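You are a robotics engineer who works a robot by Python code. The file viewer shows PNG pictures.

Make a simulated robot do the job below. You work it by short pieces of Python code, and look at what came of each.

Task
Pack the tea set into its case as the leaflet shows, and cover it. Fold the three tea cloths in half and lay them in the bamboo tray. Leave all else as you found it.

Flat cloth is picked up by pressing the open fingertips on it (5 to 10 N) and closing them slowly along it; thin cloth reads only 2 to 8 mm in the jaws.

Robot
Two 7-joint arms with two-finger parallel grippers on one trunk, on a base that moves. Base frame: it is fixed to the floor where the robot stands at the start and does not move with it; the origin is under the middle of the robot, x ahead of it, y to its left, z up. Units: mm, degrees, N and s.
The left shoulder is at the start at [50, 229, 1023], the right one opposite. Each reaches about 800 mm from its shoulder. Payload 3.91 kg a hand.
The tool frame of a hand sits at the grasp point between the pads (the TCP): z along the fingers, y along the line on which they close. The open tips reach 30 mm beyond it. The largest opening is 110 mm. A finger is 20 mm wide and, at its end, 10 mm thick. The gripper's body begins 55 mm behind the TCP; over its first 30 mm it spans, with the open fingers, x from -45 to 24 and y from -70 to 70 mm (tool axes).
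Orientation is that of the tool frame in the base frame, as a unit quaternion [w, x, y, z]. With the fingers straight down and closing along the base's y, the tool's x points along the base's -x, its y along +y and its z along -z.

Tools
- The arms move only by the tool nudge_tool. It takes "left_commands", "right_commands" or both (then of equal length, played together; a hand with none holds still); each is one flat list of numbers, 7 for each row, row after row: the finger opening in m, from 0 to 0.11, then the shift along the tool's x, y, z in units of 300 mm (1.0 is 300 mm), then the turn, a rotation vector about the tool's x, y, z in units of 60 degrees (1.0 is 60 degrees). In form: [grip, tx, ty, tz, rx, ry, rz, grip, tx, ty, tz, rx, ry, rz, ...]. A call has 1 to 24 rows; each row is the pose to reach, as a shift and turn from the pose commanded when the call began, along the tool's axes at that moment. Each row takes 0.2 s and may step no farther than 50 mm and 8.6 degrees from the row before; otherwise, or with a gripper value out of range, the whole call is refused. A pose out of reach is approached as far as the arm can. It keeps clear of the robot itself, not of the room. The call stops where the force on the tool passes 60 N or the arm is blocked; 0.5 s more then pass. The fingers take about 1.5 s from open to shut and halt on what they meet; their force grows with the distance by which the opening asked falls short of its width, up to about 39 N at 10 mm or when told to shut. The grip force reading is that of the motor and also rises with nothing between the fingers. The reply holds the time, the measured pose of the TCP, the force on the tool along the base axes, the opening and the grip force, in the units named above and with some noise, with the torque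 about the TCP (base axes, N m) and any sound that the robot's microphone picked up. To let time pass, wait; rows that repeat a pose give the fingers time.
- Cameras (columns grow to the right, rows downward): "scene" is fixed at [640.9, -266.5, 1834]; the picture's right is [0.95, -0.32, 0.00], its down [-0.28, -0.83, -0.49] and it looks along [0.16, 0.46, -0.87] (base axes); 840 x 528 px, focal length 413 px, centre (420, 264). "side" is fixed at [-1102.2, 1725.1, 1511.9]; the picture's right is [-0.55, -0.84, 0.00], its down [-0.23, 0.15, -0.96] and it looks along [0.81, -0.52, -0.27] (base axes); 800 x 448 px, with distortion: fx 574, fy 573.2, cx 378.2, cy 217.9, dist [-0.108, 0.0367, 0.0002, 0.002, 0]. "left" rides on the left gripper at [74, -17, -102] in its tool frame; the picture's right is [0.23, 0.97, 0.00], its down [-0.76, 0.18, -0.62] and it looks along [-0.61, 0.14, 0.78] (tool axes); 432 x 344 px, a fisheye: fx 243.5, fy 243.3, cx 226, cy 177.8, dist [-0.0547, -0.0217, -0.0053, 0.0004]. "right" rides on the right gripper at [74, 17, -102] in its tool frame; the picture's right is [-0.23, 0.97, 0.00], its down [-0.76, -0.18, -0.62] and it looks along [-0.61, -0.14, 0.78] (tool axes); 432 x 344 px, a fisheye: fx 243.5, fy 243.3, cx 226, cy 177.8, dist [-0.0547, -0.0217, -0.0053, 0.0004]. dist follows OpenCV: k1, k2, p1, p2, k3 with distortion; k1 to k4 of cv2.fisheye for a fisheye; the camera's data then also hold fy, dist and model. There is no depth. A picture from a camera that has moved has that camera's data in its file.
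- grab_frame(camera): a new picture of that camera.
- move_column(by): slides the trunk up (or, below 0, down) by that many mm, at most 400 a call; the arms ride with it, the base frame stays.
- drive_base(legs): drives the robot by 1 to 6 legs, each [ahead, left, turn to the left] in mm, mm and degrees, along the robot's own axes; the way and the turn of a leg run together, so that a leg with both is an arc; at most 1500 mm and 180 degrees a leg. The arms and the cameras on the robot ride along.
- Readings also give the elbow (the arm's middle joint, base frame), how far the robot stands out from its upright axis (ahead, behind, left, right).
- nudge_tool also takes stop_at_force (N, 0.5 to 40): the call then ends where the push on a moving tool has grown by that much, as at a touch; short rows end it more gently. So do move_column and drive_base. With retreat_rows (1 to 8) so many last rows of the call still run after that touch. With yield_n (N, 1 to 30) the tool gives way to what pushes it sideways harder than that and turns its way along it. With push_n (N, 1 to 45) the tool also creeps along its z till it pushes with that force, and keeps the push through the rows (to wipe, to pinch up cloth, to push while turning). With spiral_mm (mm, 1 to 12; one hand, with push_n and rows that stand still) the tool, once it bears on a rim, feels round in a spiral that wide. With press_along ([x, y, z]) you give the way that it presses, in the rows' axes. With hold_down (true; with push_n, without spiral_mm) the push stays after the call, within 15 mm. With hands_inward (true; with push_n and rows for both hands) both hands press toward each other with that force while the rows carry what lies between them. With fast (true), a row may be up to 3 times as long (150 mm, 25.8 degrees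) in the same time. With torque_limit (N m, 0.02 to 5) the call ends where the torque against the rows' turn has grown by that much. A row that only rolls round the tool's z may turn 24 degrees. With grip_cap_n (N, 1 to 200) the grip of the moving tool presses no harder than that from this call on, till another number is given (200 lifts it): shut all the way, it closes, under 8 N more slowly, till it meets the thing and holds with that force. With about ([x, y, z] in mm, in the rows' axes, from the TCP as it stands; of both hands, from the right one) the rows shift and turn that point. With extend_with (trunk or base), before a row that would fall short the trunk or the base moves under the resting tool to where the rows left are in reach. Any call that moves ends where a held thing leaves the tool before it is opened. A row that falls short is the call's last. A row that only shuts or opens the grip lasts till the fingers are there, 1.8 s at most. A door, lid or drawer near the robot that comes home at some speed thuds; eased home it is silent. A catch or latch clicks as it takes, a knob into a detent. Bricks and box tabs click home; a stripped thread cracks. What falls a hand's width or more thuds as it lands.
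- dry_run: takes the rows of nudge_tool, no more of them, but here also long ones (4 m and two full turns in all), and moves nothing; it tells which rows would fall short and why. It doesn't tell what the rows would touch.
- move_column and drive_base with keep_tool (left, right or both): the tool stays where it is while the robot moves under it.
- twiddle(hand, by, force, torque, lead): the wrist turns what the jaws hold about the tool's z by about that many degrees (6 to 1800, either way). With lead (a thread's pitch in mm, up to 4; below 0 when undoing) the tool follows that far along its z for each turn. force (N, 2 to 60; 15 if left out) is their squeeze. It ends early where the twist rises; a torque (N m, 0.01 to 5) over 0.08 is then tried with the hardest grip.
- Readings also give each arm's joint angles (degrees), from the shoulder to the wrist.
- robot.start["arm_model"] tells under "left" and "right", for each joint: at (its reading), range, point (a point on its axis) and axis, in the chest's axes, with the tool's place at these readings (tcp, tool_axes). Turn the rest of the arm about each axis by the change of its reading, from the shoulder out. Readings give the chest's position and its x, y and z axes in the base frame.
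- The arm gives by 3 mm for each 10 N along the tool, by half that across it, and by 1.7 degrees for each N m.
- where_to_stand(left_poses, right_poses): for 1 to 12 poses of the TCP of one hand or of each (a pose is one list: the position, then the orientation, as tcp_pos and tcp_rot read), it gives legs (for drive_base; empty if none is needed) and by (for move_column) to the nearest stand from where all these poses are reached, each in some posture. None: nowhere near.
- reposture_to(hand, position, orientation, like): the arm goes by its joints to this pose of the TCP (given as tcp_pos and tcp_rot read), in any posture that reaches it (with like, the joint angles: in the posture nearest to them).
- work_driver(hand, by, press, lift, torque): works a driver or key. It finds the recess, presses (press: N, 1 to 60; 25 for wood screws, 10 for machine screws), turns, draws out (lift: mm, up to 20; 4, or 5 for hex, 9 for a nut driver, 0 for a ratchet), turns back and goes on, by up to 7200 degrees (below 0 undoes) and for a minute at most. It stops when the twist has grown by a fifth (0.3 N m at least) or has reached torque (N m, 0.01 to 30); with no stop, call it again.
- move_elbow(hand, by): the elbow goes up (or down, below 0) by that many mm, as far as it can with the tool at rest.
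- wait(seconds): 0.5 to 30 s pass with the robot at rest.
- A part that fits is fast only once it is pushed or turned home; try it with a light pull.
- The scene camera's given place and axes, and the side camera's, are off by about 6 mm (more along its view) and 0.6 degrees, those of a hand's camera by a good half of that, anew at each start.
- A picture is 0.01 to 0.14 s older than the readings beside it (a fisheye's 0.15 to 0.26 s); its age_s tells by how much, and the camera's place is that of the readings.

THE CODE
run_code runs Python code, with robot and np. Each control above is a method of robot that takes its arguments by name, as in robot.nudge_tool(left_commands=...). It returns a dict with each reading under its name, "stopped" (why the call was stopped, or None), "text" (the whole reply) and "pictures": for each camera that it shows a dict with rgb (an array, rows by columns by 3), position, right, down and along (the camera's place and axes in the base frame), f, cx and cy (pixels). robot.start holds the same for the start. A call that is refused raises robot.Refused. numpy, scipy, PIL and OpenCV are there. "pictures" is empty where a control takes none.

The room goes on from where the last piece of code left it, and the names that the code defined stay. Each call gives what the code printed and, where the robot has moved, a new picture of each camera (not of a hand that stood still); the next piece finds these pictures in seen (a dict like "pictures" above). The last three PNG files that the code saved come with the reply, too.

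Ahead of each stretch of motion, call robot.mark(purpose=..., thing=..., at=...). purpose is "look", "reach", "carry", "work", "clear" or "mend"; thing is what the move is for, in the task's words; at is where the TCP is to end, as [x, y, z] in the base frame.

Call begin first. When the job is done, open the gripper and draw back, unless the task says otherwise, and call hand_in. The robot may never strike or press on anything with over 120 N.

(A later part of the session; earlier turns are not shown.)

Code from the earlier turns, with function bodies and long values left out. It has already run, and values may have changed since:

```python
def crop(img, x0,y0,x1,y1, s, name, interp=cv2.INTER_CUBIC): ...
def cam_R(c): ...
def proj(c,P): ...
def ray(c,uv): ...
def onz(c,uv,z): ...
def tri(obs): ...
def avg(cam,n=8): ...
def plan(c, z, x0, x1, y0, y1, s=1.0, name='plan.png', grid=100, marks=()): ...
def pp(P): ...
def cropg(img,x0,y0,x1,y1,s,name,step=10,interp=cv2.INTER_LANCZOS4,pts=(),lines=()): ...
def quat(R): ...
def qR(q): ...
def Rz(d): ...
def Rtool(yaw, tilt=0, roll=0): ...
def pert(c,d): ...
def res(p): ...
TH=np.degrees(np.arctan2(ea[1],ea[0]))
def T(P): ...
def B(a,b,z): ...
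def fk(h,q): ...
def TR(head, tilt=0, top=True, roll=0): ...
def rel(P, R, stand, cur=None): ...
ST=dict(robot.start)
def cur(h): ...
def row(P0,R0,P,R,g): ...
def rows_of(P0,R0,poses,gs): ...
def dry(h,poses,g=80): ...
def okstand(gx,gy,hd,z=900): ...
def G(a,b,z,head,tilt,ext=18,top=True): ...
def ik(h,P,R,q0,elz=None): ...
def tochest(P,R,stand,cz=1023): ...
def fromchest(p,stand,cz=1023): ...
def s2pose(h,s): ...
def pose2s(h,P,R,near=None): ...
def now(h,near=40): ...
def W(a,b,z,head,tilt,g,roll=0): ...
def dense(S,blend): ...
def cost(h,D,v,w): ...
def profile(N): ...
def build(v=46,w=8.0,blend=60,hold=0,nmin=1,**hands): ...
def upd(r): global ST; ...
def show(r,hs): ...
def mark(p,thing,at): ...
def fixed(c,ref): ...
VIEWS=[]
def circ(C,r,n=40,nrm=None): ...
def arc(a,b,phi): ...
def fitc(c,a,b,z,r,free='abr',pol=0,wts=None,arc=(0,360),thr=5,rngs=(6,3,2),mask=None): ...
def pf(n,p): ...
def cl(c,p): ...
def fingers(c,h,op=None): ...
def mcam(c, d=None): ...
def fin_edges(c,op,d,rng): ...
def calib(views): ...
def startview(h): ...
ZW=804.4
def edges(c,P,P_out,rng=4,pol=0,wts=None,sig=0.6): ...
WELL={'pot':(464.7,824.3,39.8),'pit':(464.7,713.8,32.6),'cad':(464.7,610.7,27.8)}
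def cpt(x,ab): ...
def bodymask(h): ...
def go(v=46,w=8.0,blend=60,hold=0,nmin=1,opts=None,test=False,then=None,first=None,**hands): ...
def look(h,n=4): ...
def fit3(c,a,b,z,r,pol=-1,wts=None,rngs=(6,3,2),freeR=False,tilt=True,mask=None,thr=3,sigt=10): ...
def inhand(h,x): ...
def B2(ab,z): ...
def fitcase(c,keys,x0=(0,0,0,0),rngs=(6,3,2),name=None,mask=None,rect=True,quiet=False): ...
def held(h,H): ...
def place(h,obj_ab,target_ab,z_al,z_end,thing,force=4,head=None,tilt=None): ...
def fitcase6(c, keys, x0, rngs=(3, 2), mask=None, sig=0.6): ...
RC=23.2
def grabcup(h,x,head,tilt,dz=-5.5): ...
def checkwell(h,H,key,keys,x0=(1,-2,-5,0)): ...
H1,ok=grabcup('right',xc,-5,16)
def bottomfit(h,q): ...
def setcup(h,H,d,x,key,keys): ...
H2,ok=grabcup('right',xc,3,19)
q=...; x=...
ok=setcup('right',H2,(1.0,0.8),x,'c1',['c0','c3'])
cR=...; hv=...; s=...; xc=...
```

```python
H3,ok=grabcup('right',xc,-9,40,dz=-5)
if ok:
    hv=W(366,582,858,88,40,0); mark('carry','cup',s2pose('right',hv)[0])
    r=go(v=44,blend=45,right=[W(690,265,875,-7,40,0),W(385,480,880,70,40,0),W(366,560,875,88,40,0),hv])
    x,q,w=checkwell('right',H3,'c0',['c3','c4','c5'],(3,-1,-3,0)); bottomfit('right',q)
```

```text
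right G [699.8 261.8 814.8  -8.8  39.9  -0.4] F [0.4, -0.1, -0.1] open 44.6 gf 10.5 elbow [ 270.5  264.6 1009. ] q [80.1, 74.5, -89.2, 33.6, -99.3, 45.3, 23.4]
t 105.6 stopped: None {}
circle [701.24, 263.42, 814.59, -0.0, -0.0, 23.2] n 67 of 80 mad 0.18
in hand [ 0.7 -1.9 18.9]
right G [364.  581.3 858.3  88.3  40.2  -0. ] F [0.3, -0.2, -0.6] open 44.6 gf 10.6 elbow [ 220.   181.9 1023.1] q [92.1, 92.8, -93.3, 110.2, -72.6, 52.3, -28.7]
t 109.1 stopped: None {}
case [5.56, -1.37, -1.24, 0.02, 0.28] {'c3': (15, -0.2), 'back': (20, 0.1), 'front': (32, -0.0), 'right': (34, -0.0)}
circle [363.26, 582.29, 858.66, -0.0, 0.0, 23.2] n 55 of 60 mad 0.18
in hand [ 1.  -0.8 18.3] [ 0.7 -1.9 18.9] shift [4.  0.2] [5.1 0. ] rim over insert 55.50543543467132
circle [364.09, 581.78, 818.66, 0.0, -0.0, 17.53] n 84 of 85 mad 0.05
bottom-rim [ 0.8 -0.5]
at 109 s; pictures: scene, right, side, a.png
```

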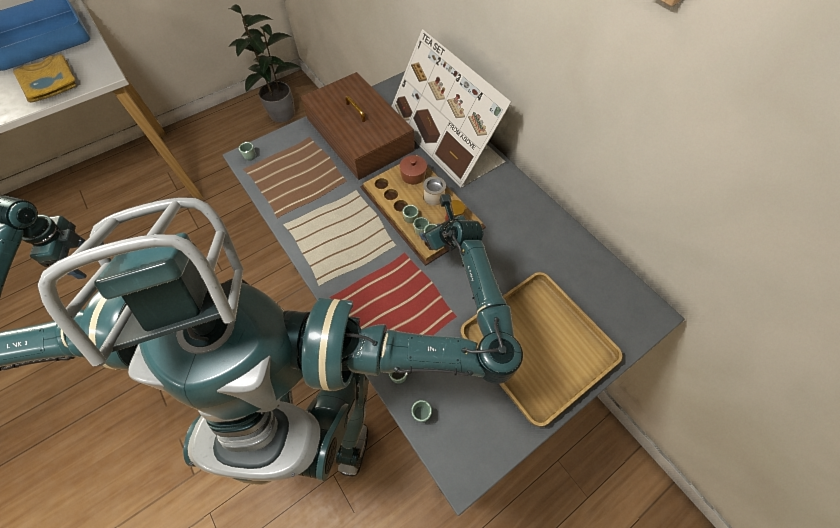

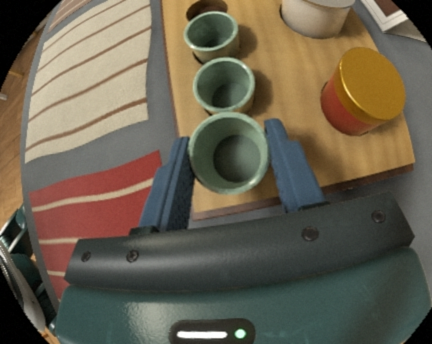

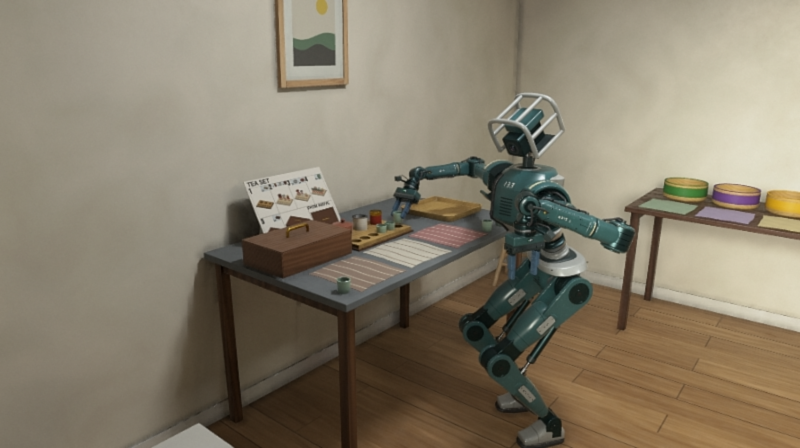

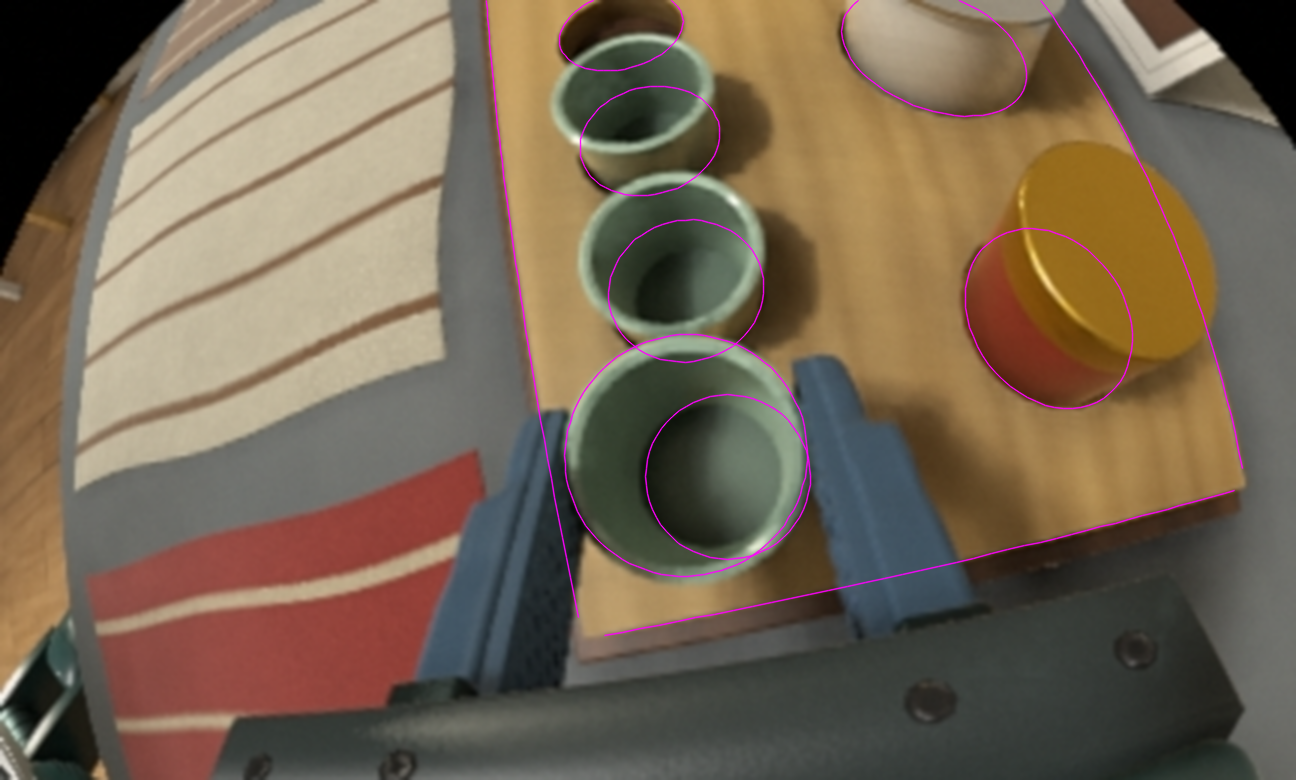

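```python
c=mcam(VIEWS[-1]); s=now('right')
q=fit3(c,s[0]-0.3,s[1],s[2]+5,RC,wts=[-0.6,1,0.2],tilt=False,rngs=(2,1.5),thr=1.5); H3=inhand('right',q); b=bottomfit('right',q); print(H3,w-b[:2])
if not 860<q[2]<866: H3=inhand('right',[b[0],b[1],s[2]+5])
ok=setcup('right',H3,w-b[:2],x,'c0',['c3'])
```

```text
circle [363.58, 580.8, 862.69, 0.0, 0.0, 23.2] n 58 of 59 mad 0.07
circle [364.41, 581.3, 822.69, 0.0, -0.0, 17.13] n 84 of 85 mad 0.05
bottom-rim [0.8 0.5]
[ 2.5 -0.4 14.3] [2.9 1.2]
shift [2.9 1.2]
right G [367.9 583.  823.8  88.3  40.2  -0. ] F [0.1, 0.0, 0.2] open 44.6 gf 9.9 elbow [ 223.3  185.9 1022. ] q [88.2, 91.7, -95.9, 108.7, -72.6, 46.5, -31.5]
t 111.6 stopped: stopped in row 9 (right hand): the force on the tool changed by as much as was asked; the commanded pose now lies on the row's line, as far along as the tool got {}
case [5.89, -1.71, -1.11, -0.0, 0.35] {'back': (11, -0.0), 'front': (30, -0.0), 'right': (31, 0.0)}
circle [367.65, 582.22, 828.46, 0.0, 0.0, 23.2] n 61 of 63 mad 0.05
rim over insert 25.162599159895006 [0.1 0.1] G z 823.7571521749135 expected 827.2252729438702
at 112 s; pictures: scene, right, side
```

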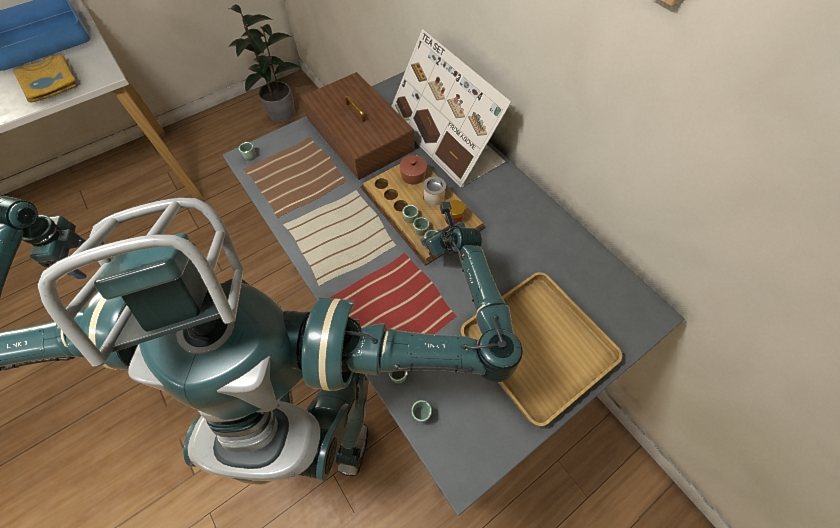

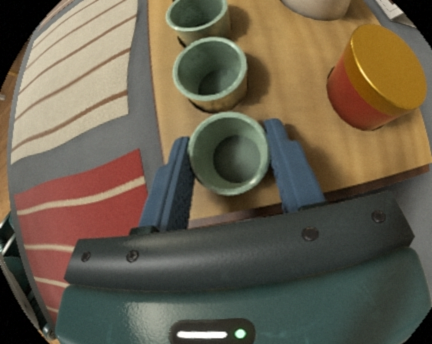

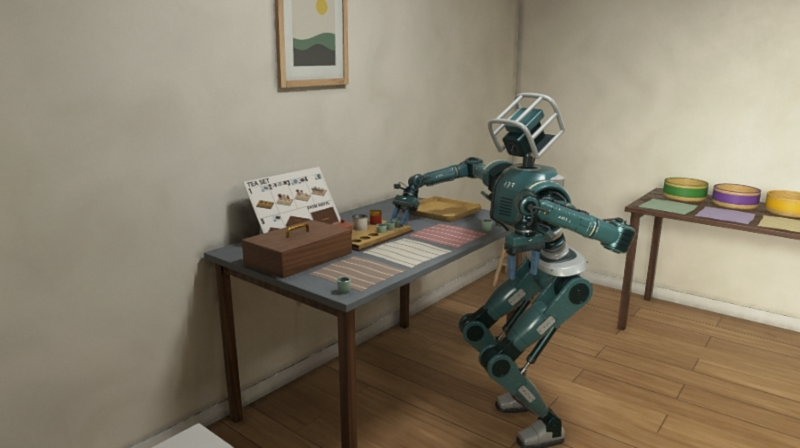

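```python
def relto(P,R,stand):
    x,y,hd=ST['robot x, y, heading']; return rel(P,R,stand,(x,y,hd))
N2=(-172,720,0)
s=now('right'); hv=pose2s('right',*relto(*G(66,320,872,90,8),N2),130); hv[6]=66; print(hv)
mark('reach','cup',G(66,320,872,90,8)[0])
r=go(v=40,blend=40,first=dict(right=60),right=[W(s[0],s[1]-35,875,88,38,60),hv])
r=upd(robot.drive_base(legs=[arc(*N2)])); show(r,['left','right'])
x,y,hd=r['robot x, y, heading']; print(T([x,y,0]),hd-TH)
cR=look('right'); xc=fit3(cR,66.7,318,820,RC,tilt=False,rngs=(8,3,2)); cropg(cR['rgb'],60,0,400,240,3,'a.png',step=0,lines=[cR['line']])
cL=look('left'); xf=fit3(cL,76,1232,818,RC,tilt=False,rngs=(8,3,2)); cropg(cL['rgb'],60,0,400,240,3,'b.png',step=0,lines=[cL['line']]);
```

```text
[235.4 411.2 872.  138.6   8.    0.   66. ]
right G [235.4 410.2 871.9 138.4   7.8  -0.1] F [0.0, 0.3, 0.8] open 64.8 gf 0.1 elbow [ 145.1  117.8 1019. ] q [95.3, 110.8, -81.8, 133.4, -75.1, 97.6, -65.4]
t 114.5 stopped: None {}
left G [  70.  1219.5  905.6  -74.8    0.1   -0.4] F [0.1, 2.6, 0.2] open 70.5 gf 0.1 elbow [-210.5 1243.8 1011. ] q [100.9, 110.8, -80.0, 118.4, 96.7, -109.9, -66.0]
right G [ 61.9 316.2 871.8  89.6   7.9  -0. ] F [0.1, 0.4, 0.6] open 64.8 gf 0.1 elbow [-217.2  191.8 1018.9] q [95.2, 110.8, -81.8, 133.3, -75.0, 97.6, -65.7]
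t 117.2 stopped: None {}
[-174.9  717.5    0. ] -0.48161464689942335
circle [68.46, 316.52, 820.65, 0.0, -0.0, 23.2] n 74 of 85 mad 0.16
circle [76.27, 1229.04, 819.26, -0.0, 0.0, 23.2] n 67 of 75 mad 0.14
at 117 s; pictures: scene, right, left, side, a.png, b.png
```

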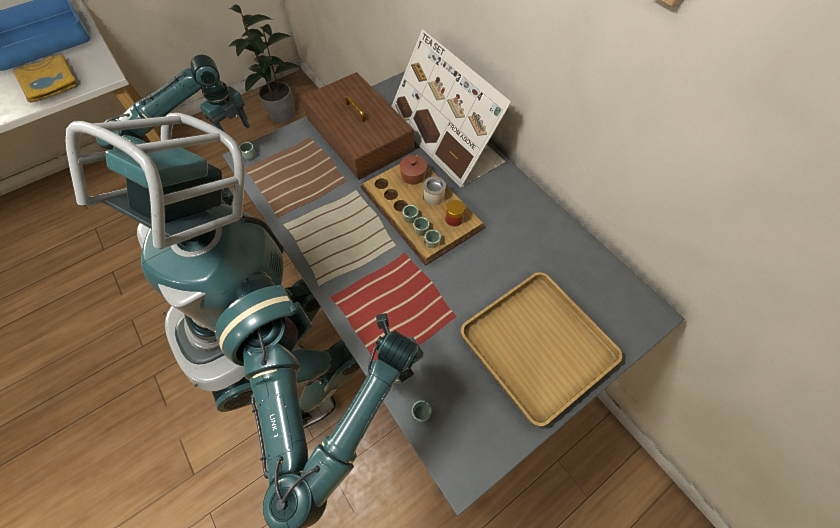

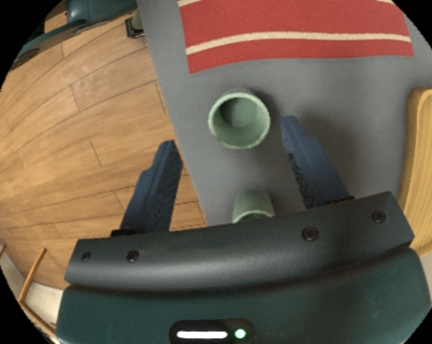

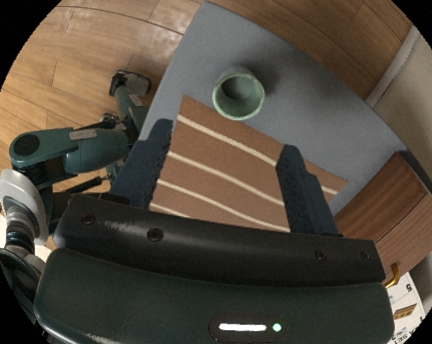

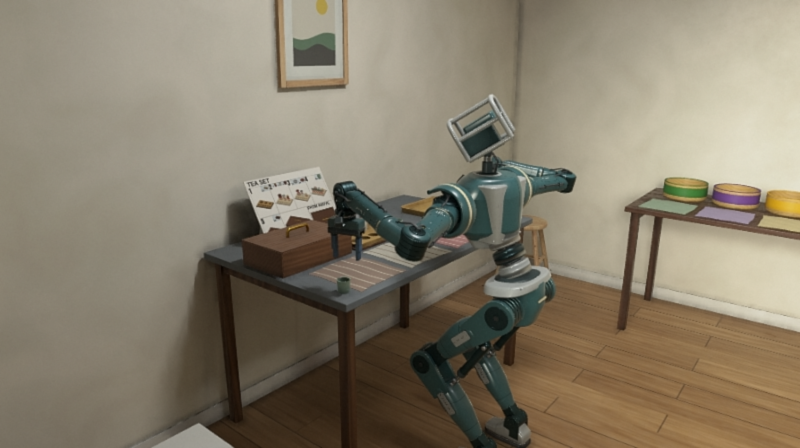

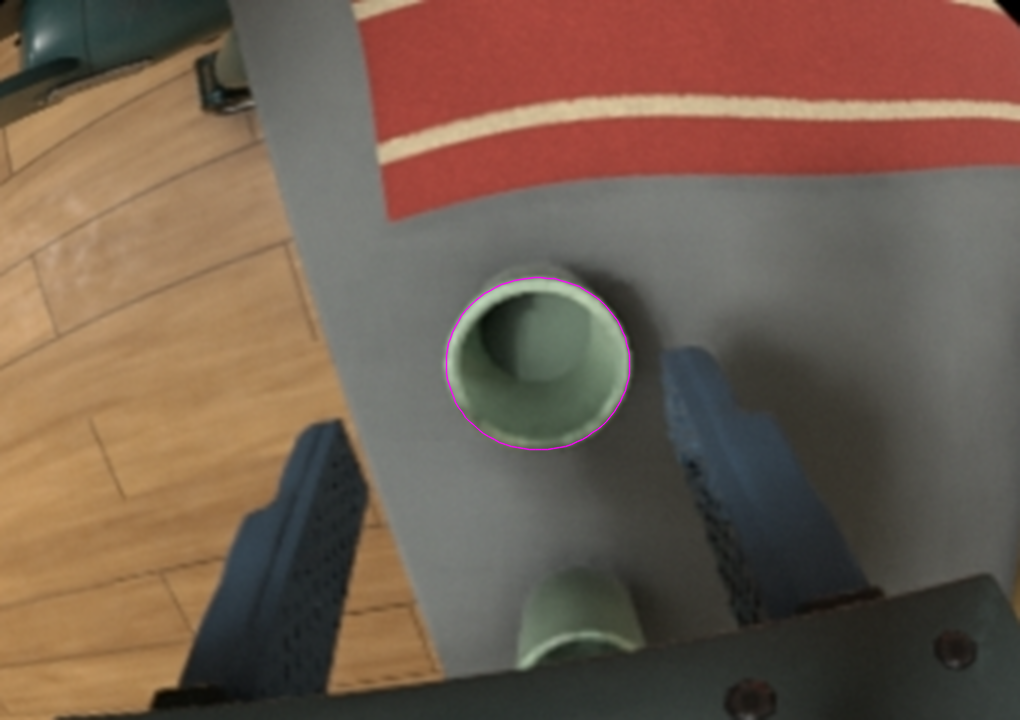

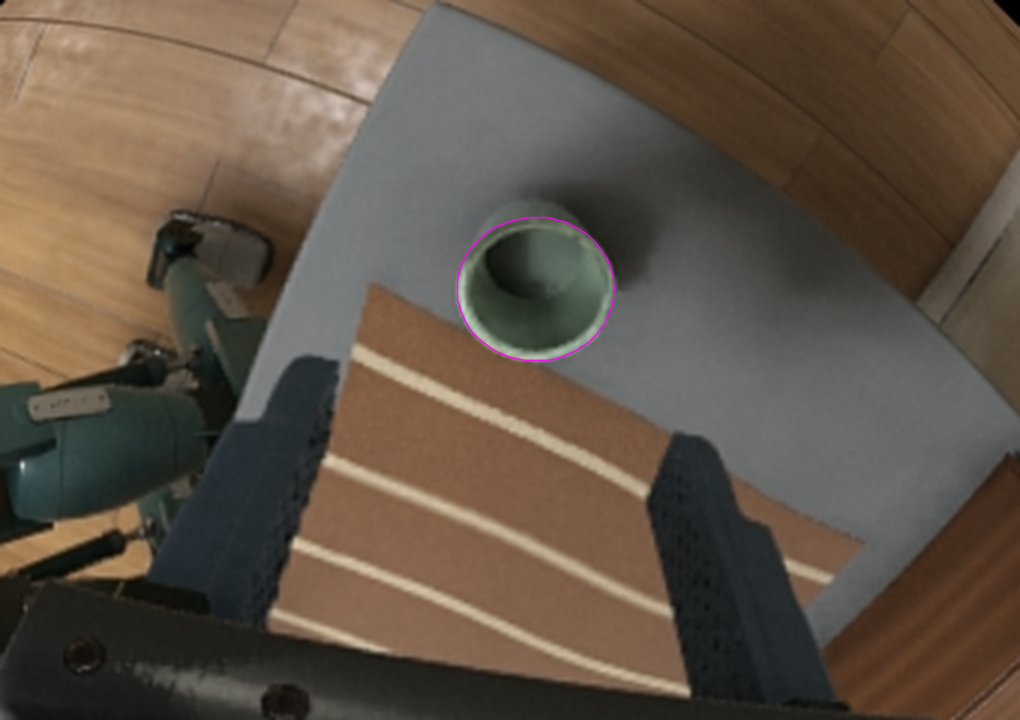

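```python
gR=W(68.3,317,814.5,90,8,62); gL=W(76.2,1229.5,813,-75,0,64)
mark('reach','cups',s2pose('right',gR)[0])
r=go(v=24,blend=20,hold=1,right=[W(68.3,317,845,90,8,64),gR],left=[W(76.2,1229.5,850,-75,0,66),gL],then=dict(left=0,right=0),opts=dict(grip_cap_n=12))
def cupin(h):
    c=look(h); s=now(h); q=fit3(c,s[0],s[1],s[2]+5.5,RC,wts=[-0.6,1,0.2],tilt=False,rngs=(4,2,1.5),thr=1.5); H=inhand(h,q); print(h,H,'rim-G',q[:3]-s[:3]); return H
H4=cupin('right'); H5=cupin('left')
assert 42<r['right_opening']<49 and 42<r['left_opening']<49
hv=W(364,744,862,88,8,0); mark('carry','cup',s2pose('right',hv)[0])
r=go(v=44,blend=45,right=[W(72,322,885,90,8,0),W(345,715,890,88,8,0),hv],left=[W(76,1228,885,-75,0,0),W(190,1080,890,-82,0,0)])
x,q,w=checkwell('right',H4,'c3',['c3','c4','c5'],(2,-1,-4,0)); b=bottomfit('right',q); print(w-b[:2])
```

```text
right G [ 68.3 317.3 814.7  90.1   8.    0. ] F [0.2, 0.2, 0.8] open 44.3 gf 10.7 elbow [-216.   191.4 1025. ] q [89.6, 110.7, -90.6, 133.5, -83.2, 86.1, -67.8]
left G [  76.9 1229.6  812.8  -74.9    0.3   -0.1] F [-0.1, 2.5, 0.3] open 44.6 gf 9.7 elbow [-223.4 1239.3 1027. ] q [88.6, 113.3, -89.8, 118.5, 90.2, -88.7, -69.3]
t 120.4 stopped: None {}
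circle [67.79, 316.09, 821.79, -0.0, 0.0, 23.2] n 59 of 60 mad 0.04
right [-0.2 -0.5 10.8] rim-G [-0.5 -1.2  7.1]
circle [77.58, 1229.4, 818.66, 0.0, 0.0, 23.2] n 47 of 47 mad 0.09
left [-0.4  0.6 12.1] rim-G [ 0.7 -0.2  5.9]
right G [364.  743.9 862.5  88.    7.8  -0.1] F [0.3, 0.2, 0.4] open 44.3 gf 10.5 elbow [ 185.7  474.3 1043. ] q [93.1, 6.0, -86.5, 63.8, -85.0, 88.1, -30.3]
left G [ 188.9 1079.1  889.9  -82.2   -0.4    0.2] F [0.2, 2.8, 0.1] open 44.6 gf 9.4 elbow [ -49.1 1248.8 1029.1] q [90.1, 80.5, -75.6, 118.9, 96.9, -102.9, -42.7]
t 123.9 stopped: None {}
case [1.35, -1.53, -3.84, 0.32, 0.42] {'c3': (32, 0.1), 'c4': (60, -0.1), 'c5': (26, 0.1), 'back': (12, 0.2), 'front': (26, 0.0)}
circle [363.48, 742.66, 868.99, 0.0, 0.0, 23.2] n 50 of 52 mad 0.06
in hand [-0.4 -0.5 11.4] [-0.2 -0.5 10.8] shift [-0.6  1.9] [-0.6  1.8] rim over insert 68.42713610505736
circle [363.8, 742.14, 828.99, -0.0, -0.0, 16.92] n 47 of 49 mad 0.08
bottom-rim [ 0.3 -0.5]
[-0.9  2.4]
at 124 s; pictures: scene, right, left, side, a.png
```

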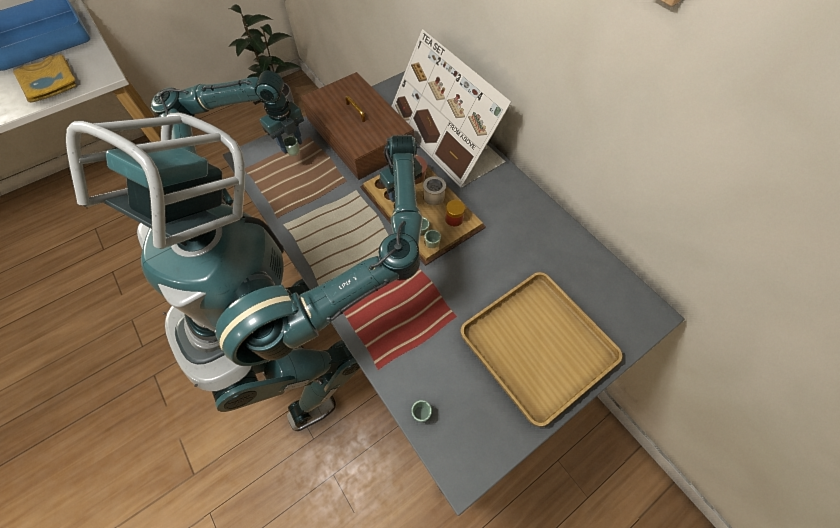

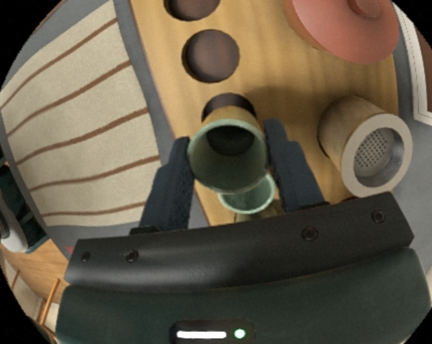

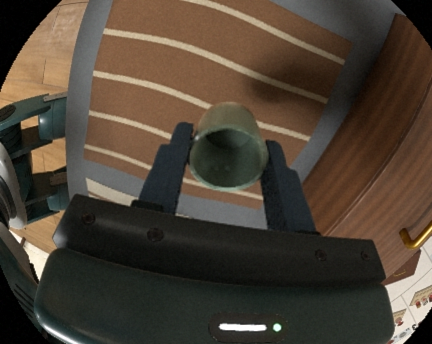

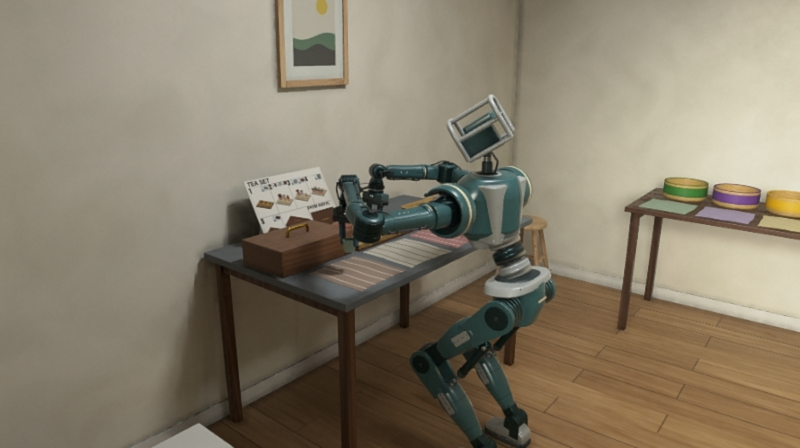

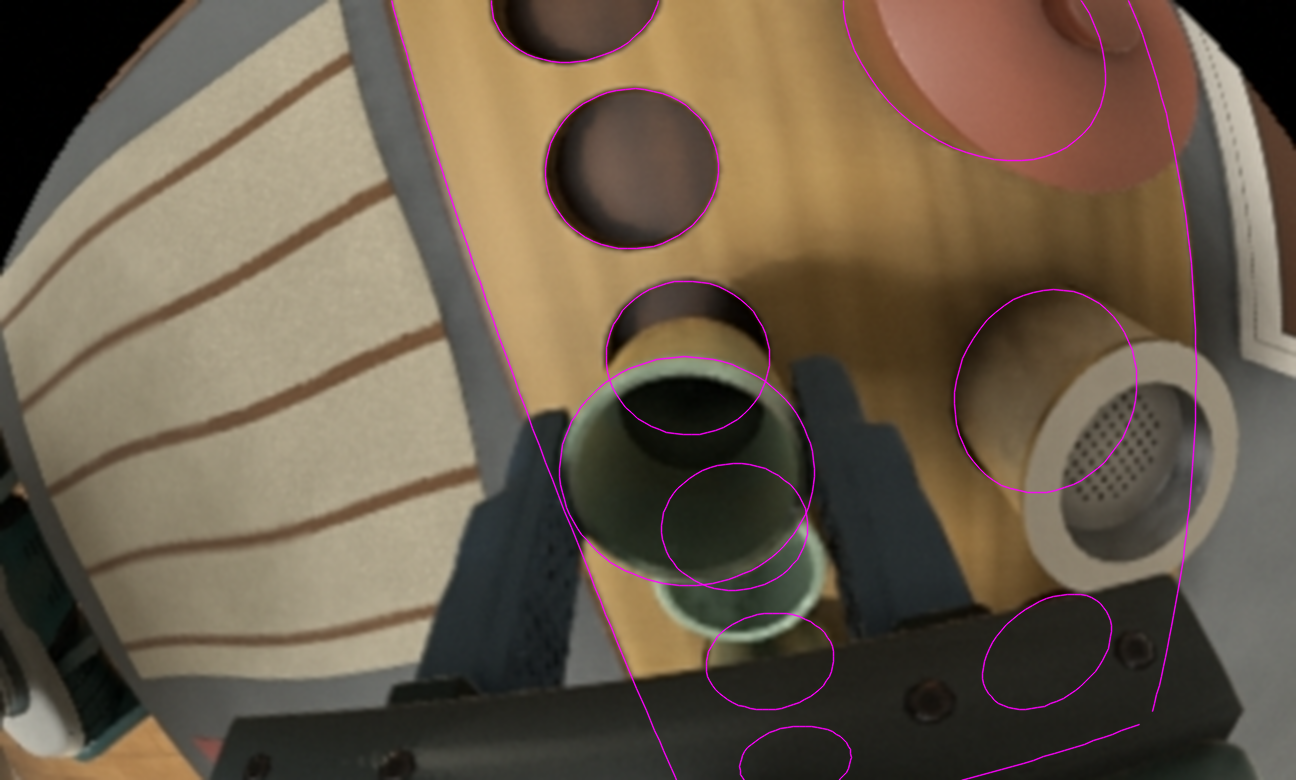

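```python
ok=setcup('right',H4,(-0.7,1.8),x,'c3',['c4','c5'])
if ok:
    s=now('right'); hv=W(61,210,864,90,8,66); hl=W(364,853,860,-90,0,0)
    mark('carry','cup',s2pose('left',hl)[0])
    r=go(v=45,blend=45,first=dict(right=60),right=[W(s[0]-2,s[1]-6,885,88,8,60),W(75,240,890,90,8,66),hv],left=[W(245,900,892,-88,0,0),W(355,855,888,-90,0,0),hl])
    cR=look('right'); xe=fit3(cR,61,210,820,RC,tilt=False,rngs=(8,3,2)); cropg(cR['rgb'],60,0,400,240,3,'b.png',step=0,lines=[cR['line']])
    x,q,w=checkwell('left',H5,'c5',['c4','c5'],(3,-1,-7,0)); b=bottomfit('left',q); print(w-b[:2])
```

```text
shift [-0.7  1.8]
right G [363.6 745.4 821.8  87.9   7.9  -0.1] F [0.0, -0.3, 0.7] open 44.3 gf 11.8 elbow [ 185.6  473.4 1022. ] q [89.5, 6.2, -88.4, 64.5, -87.3, 84.3, -30.1]
t 126.5 stopped: stopped in row 11 (right hand): the force on the tool changed by as much as was asked; the commanded pose now lies on the row's line, as far along as the tool got {}
case [1.18, -2.11, -3.36, 0.25, 0.43] {'c4': (60, -0.0), 'c5': (19, 0.1), 'back': (11, -0.1), 'front': (25, 0.1)}
circle [363.22, 744.23, 828.62, 0.0, 0.0, 23.2] n 65 of 66 mad 0.04
rim over insert 27.57915778762523 [0.5 0.1] G z 821.7715211326754 expected 821.94470111061
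right G [ 61.  210.1 863.   89.9   8.1  -0.1] F [-0.1, 0.3, 0.2] open 66.3 gf 0.1 elbow [-235.8  198.8 1021.1] q [93.1, 114.4, -83.4, 115.0, -79.0, 98.8, -88.2]
left G [364.3 853.6 859.8 -90.    0.2  -0. ] F [0.0, 2.7, 0.1] open 44.6 gf 9.7 elbow [ 162.6 1072.2 1026. ] q [89.8, 27.9, -81.7, 78.9, 88.3, -98.0, -38.8]
t 131.0 stopped: None {}
circle [59.79, 209.53, 821.94, 0.0, 0.0, 23.2] n 77 of 81 mad 0.11
case [1.91, -5.6, -8.45, -0.56, 0.36] {'c4': (15, -0.1), 'c5': (30, -0.0), 'back': (5, 0.1), 'front': (13, -0.1)}
circle [365.34, 852.71, 865.48, 0.0, -0.0, 23.2] n 68 of 69 mad 0.12
in hand [-0.9  1.  12.3] [-0.4  0.6 12.1] shift [-0.4 -2.9] [ 0.  -3.4] rim over insert 69.52806803943723
circle [365.26, 853.93, 825.48, 0.0, -0.0, 17.92] n 49 of 76 mad 0.28
bottom-rim [-0.1  1.2]
[-0.3 -4.1]
at 131 s; pictures: scene, right, left, side, b.png, a.png
```

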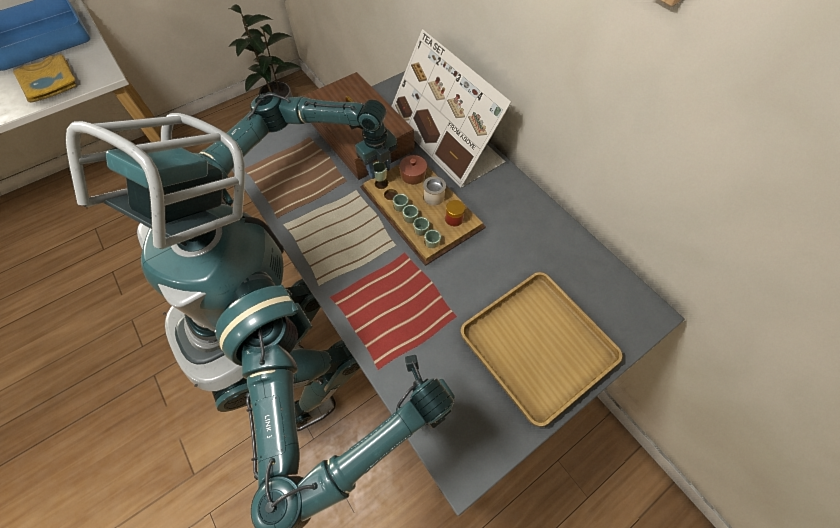

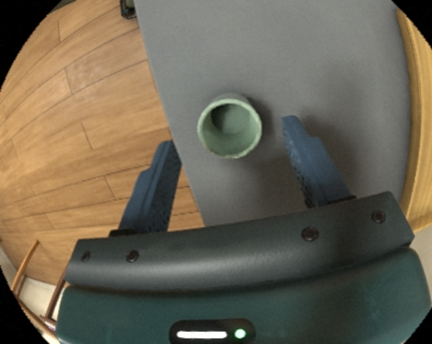

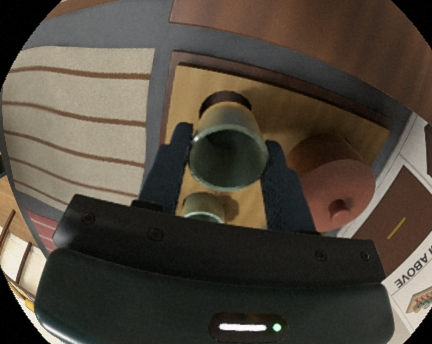

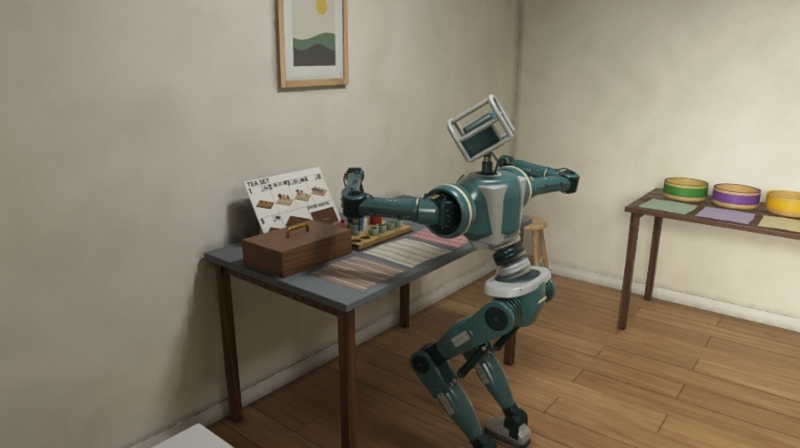

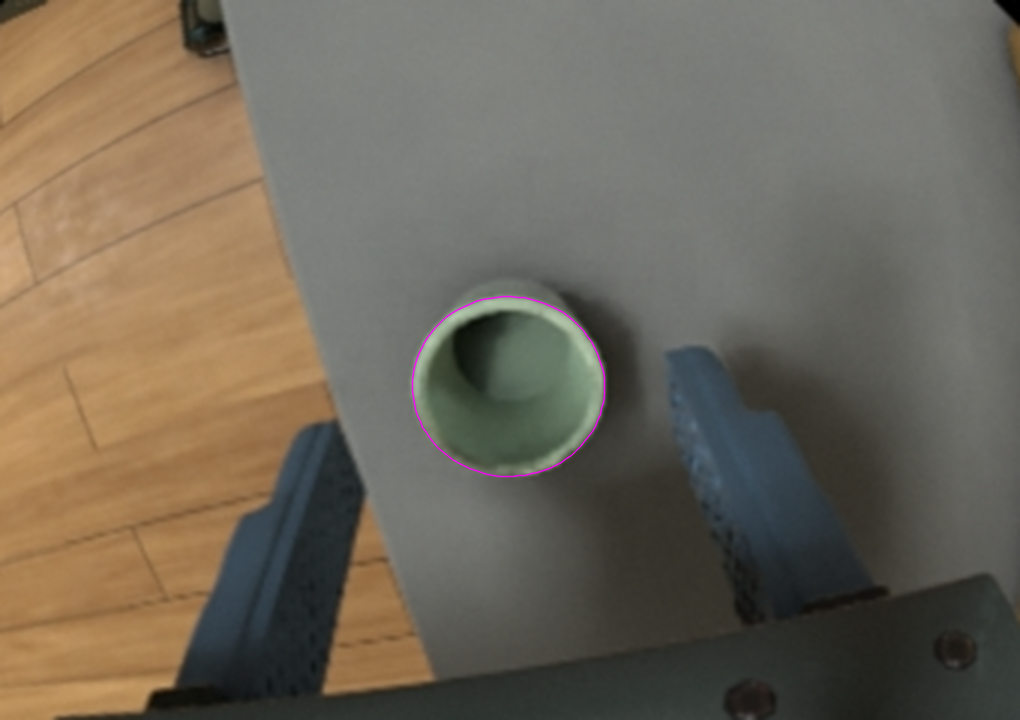

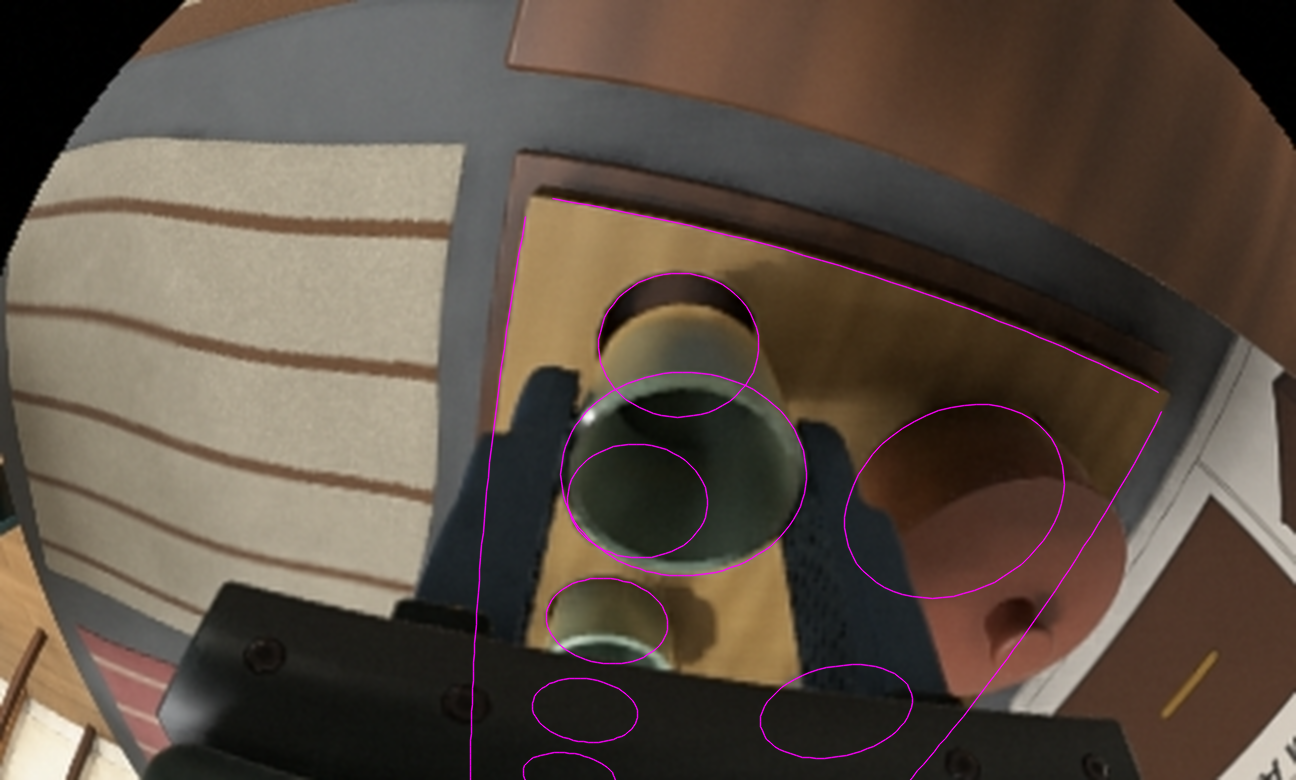

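```python
ok=setcup('left',H5,(-0.2,-3.0),x,'c5',['c4','c5'])
if ok:
    H6,ok2=grabcup('right',[xe[0],xe[1],821.3],90,8)
    H6=cupin('right')
    if ok2:
        s=now('left'); hl=W(432,1098,945,-90,0,50); hv=W(363,799,864,88,8,0)
        mark('carry','cup',s2pose('right',hv)[0])
        r=go(v=45,blend=45,first=dict(left=60,right=0),right=[W(65,216,885,90,8,0),W(335,720,892,88,8,0),W(362,790,890,88,8,0),hv],left=[W(s[0],s[1],915,-90,0,60),W(400,1000,955,-90,0,54),hl])
        x,q,w=checkwell('right',H6,'c4',['c4'],(1,-2,-4,0)); b=bottomfit('right',q); print(w-b[:2])
```

```text
shift [-0.2 -3. ]
left G [364.6 850.5 817.4 -90.    0.1  -0.1] F [-0.5, 0.2, 0.5] open 44.6 gf 10.0 elbow [ 162.7 1072.  1004.9] q [85.6, 27.8, -82.8, 79.3, 85.3, -94.2, -38.6]
t 133.8 stopped: stopped in row 11 (left hand): the force on the tool changed by as much as was asked; the commanded pose now lies on the row's line, as far along as the tool got {}
case [2.23, -4.95, -8.13, -0.36, 0.26] {'c4': (44, -0.0), 'c5': (15, -0.1), 'back': (3, 0.3), 'front': (11, -0.0)}
circle [365.37, 849.75, 823.27, 0.0, -0.0, 23.2] n 67 of 69 mad 0.15
rim over insert 26.99650212510337 [ 0.6 -0.5] G z 817.400035984095 expected 818.5909380207132
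right G [ 59.7 209.8 815.4  89.9   8.   -0. ] F [-0.2, 0.0, 0.1] open 44.5 gf 11.0 elbow [-240.4  201.1 1024. ] q [90.0, 115.3, -90.5, 115.7, -82.3, 89.5, -89.9]
t 136.8 stopped: None {}
circle [59.32, 208.75, 822.08, -0.0, 0.0, 23.2] n 63 of 63 mad 0.07
in hand [-0.1 -0.3 11.2]
circle [59.32, 208.74, 822.05, -0.0, 0.0, 23.2] n 63 of 63 mad 0.07
right [-0.1 -0.3 11.3] rim-G [-0.4 -1.   6.7]
right G [361.8 799.9 863.3  88.3   7.9   0.2] F [-0.2, 0.1, -0.5] open 44.5 gf 11.2 elbow [ 182.7  531.8 1044.1] q [93.5, -4.6, -86.3, 52.8, -85.0, 88.2, -31.1]
left G [ 431.1 1098.   945.6  -90.    -0.2    0.1] F [0.1, 0.1, -0.1] open 51.7 gf 0.1 elbow [ 139.3 1105.5 1078.1] q [101.3, 34.9, -84.6, 40.1, 86.7, -104.7, -84.5]
t 141.3 stopped: None {}
case [0.4, -1.0, -5.11, 0.25, 0.23] {'c4': (31, -0.0), 'back': (11, 0.0), 'front': (24, -0.0), 'left': (25, 0.0)}
circle [361.43, 799.17, 870.01, 0.0, 0.0, 23.2] n 51 of 55 mad 0.08
in hand [ 0.2 -0.4 11.2] [-0.1 -0.3 11.3] shift [0.3 0.2] [0.3 0.5] rim over insert 70.72261420937724
circle [361.31, 799.88, 830.01, -0.0, -0.0, 17.6] n 54 of 59 mad 0.17
bottom-rim [-0.1  0.7]
[ 0.4 -0.5]
at 141 s; pictures: scene, right, left, side, a.png
```

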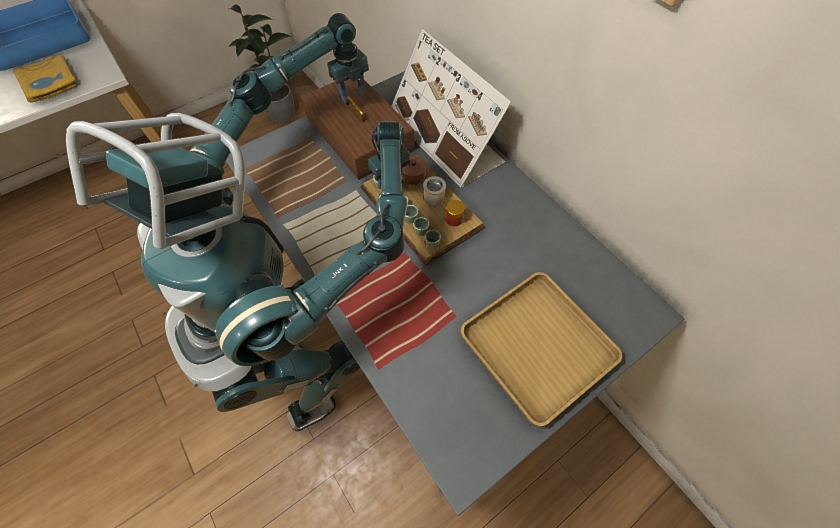

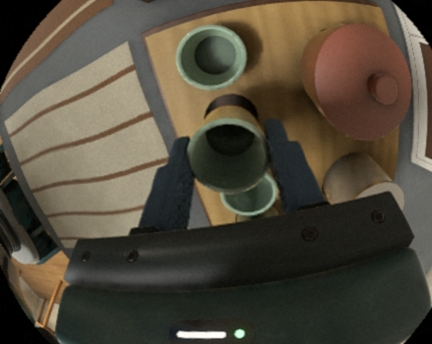

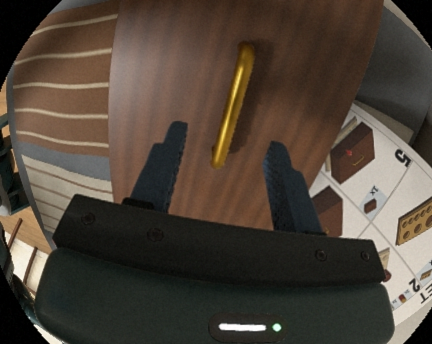

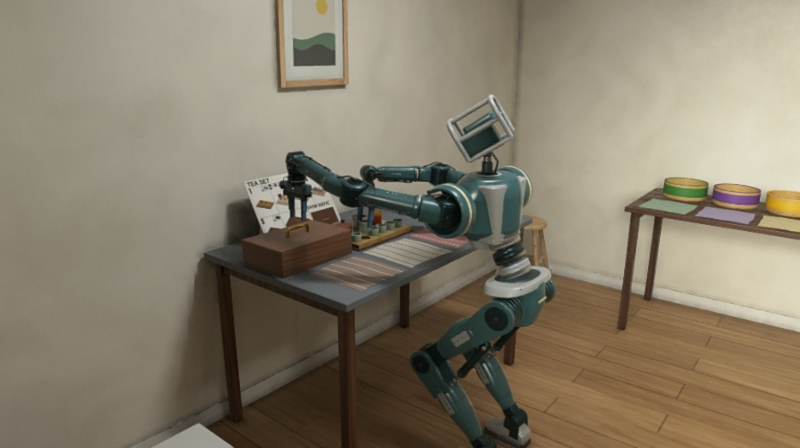

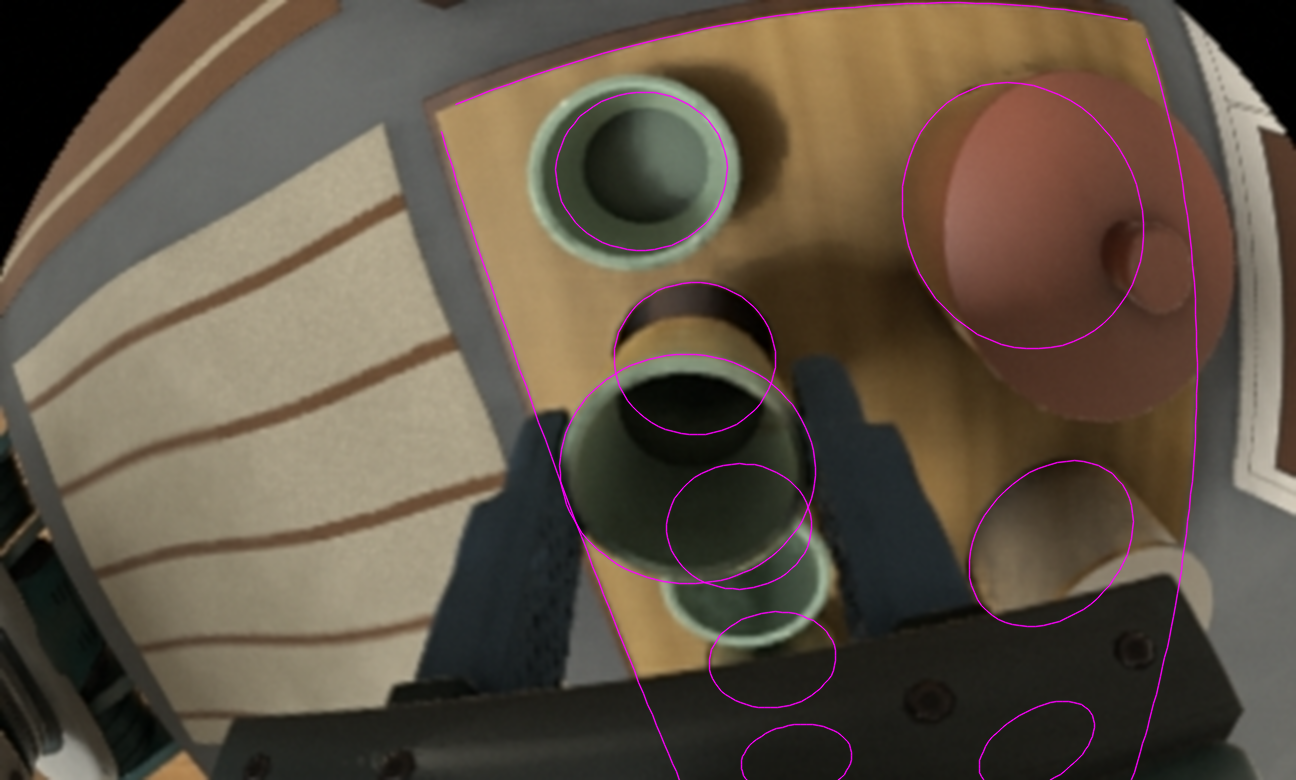

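```python
ok=setcup('right',H6,(0.3,0.0),x,'c4',['c4']); print(ok)
cL=look('left',6)
_=plan(cL,868,280,580,920,1300,3,name='a.png',grid=50)
_=plan(cL,900,380,480,1020,1180,7,name='b.png',grid=10)
crop(np.ascontiguousarray(cL['rgb'][::-1,::-1]),0,20,130,250,4,'c.png');
```

```text
shift [0.3 0. ]
right G [362.9 799.1 821.6  88.2   7.9   0.3] F [-0.1, -0.2, 0.4] open 44.5 gf 10.7 elbow [ 183.9  529.5 1023. ] q [89.6, -4.1, -88.4, 53.5, -87.0, 84.4, -31.2]
t 144.1 stopped: stopped in row 12 (right hand): the force on the tool changed by as much as was asked; the commanded pose now lies on the row's line, as far along as the tool got {}
case [0.48, -1.69, -3.64, 0.35, 0.33] {'c4': (14, -0.0), 'front': (19, -0.0), 'left': (11, 0.0)}
circle [362.29, 798.01, 828.15, 0.0, 0.0, 23.2] n 67 of 68 mad 0.09
rim over insert 27.388207447473857 [ 0.6 -0.6] G z 821.570356137611 expected 821.1119996775873
True
at 144 s; pictures: scene, right, side, a.png, b.png, c.png
```

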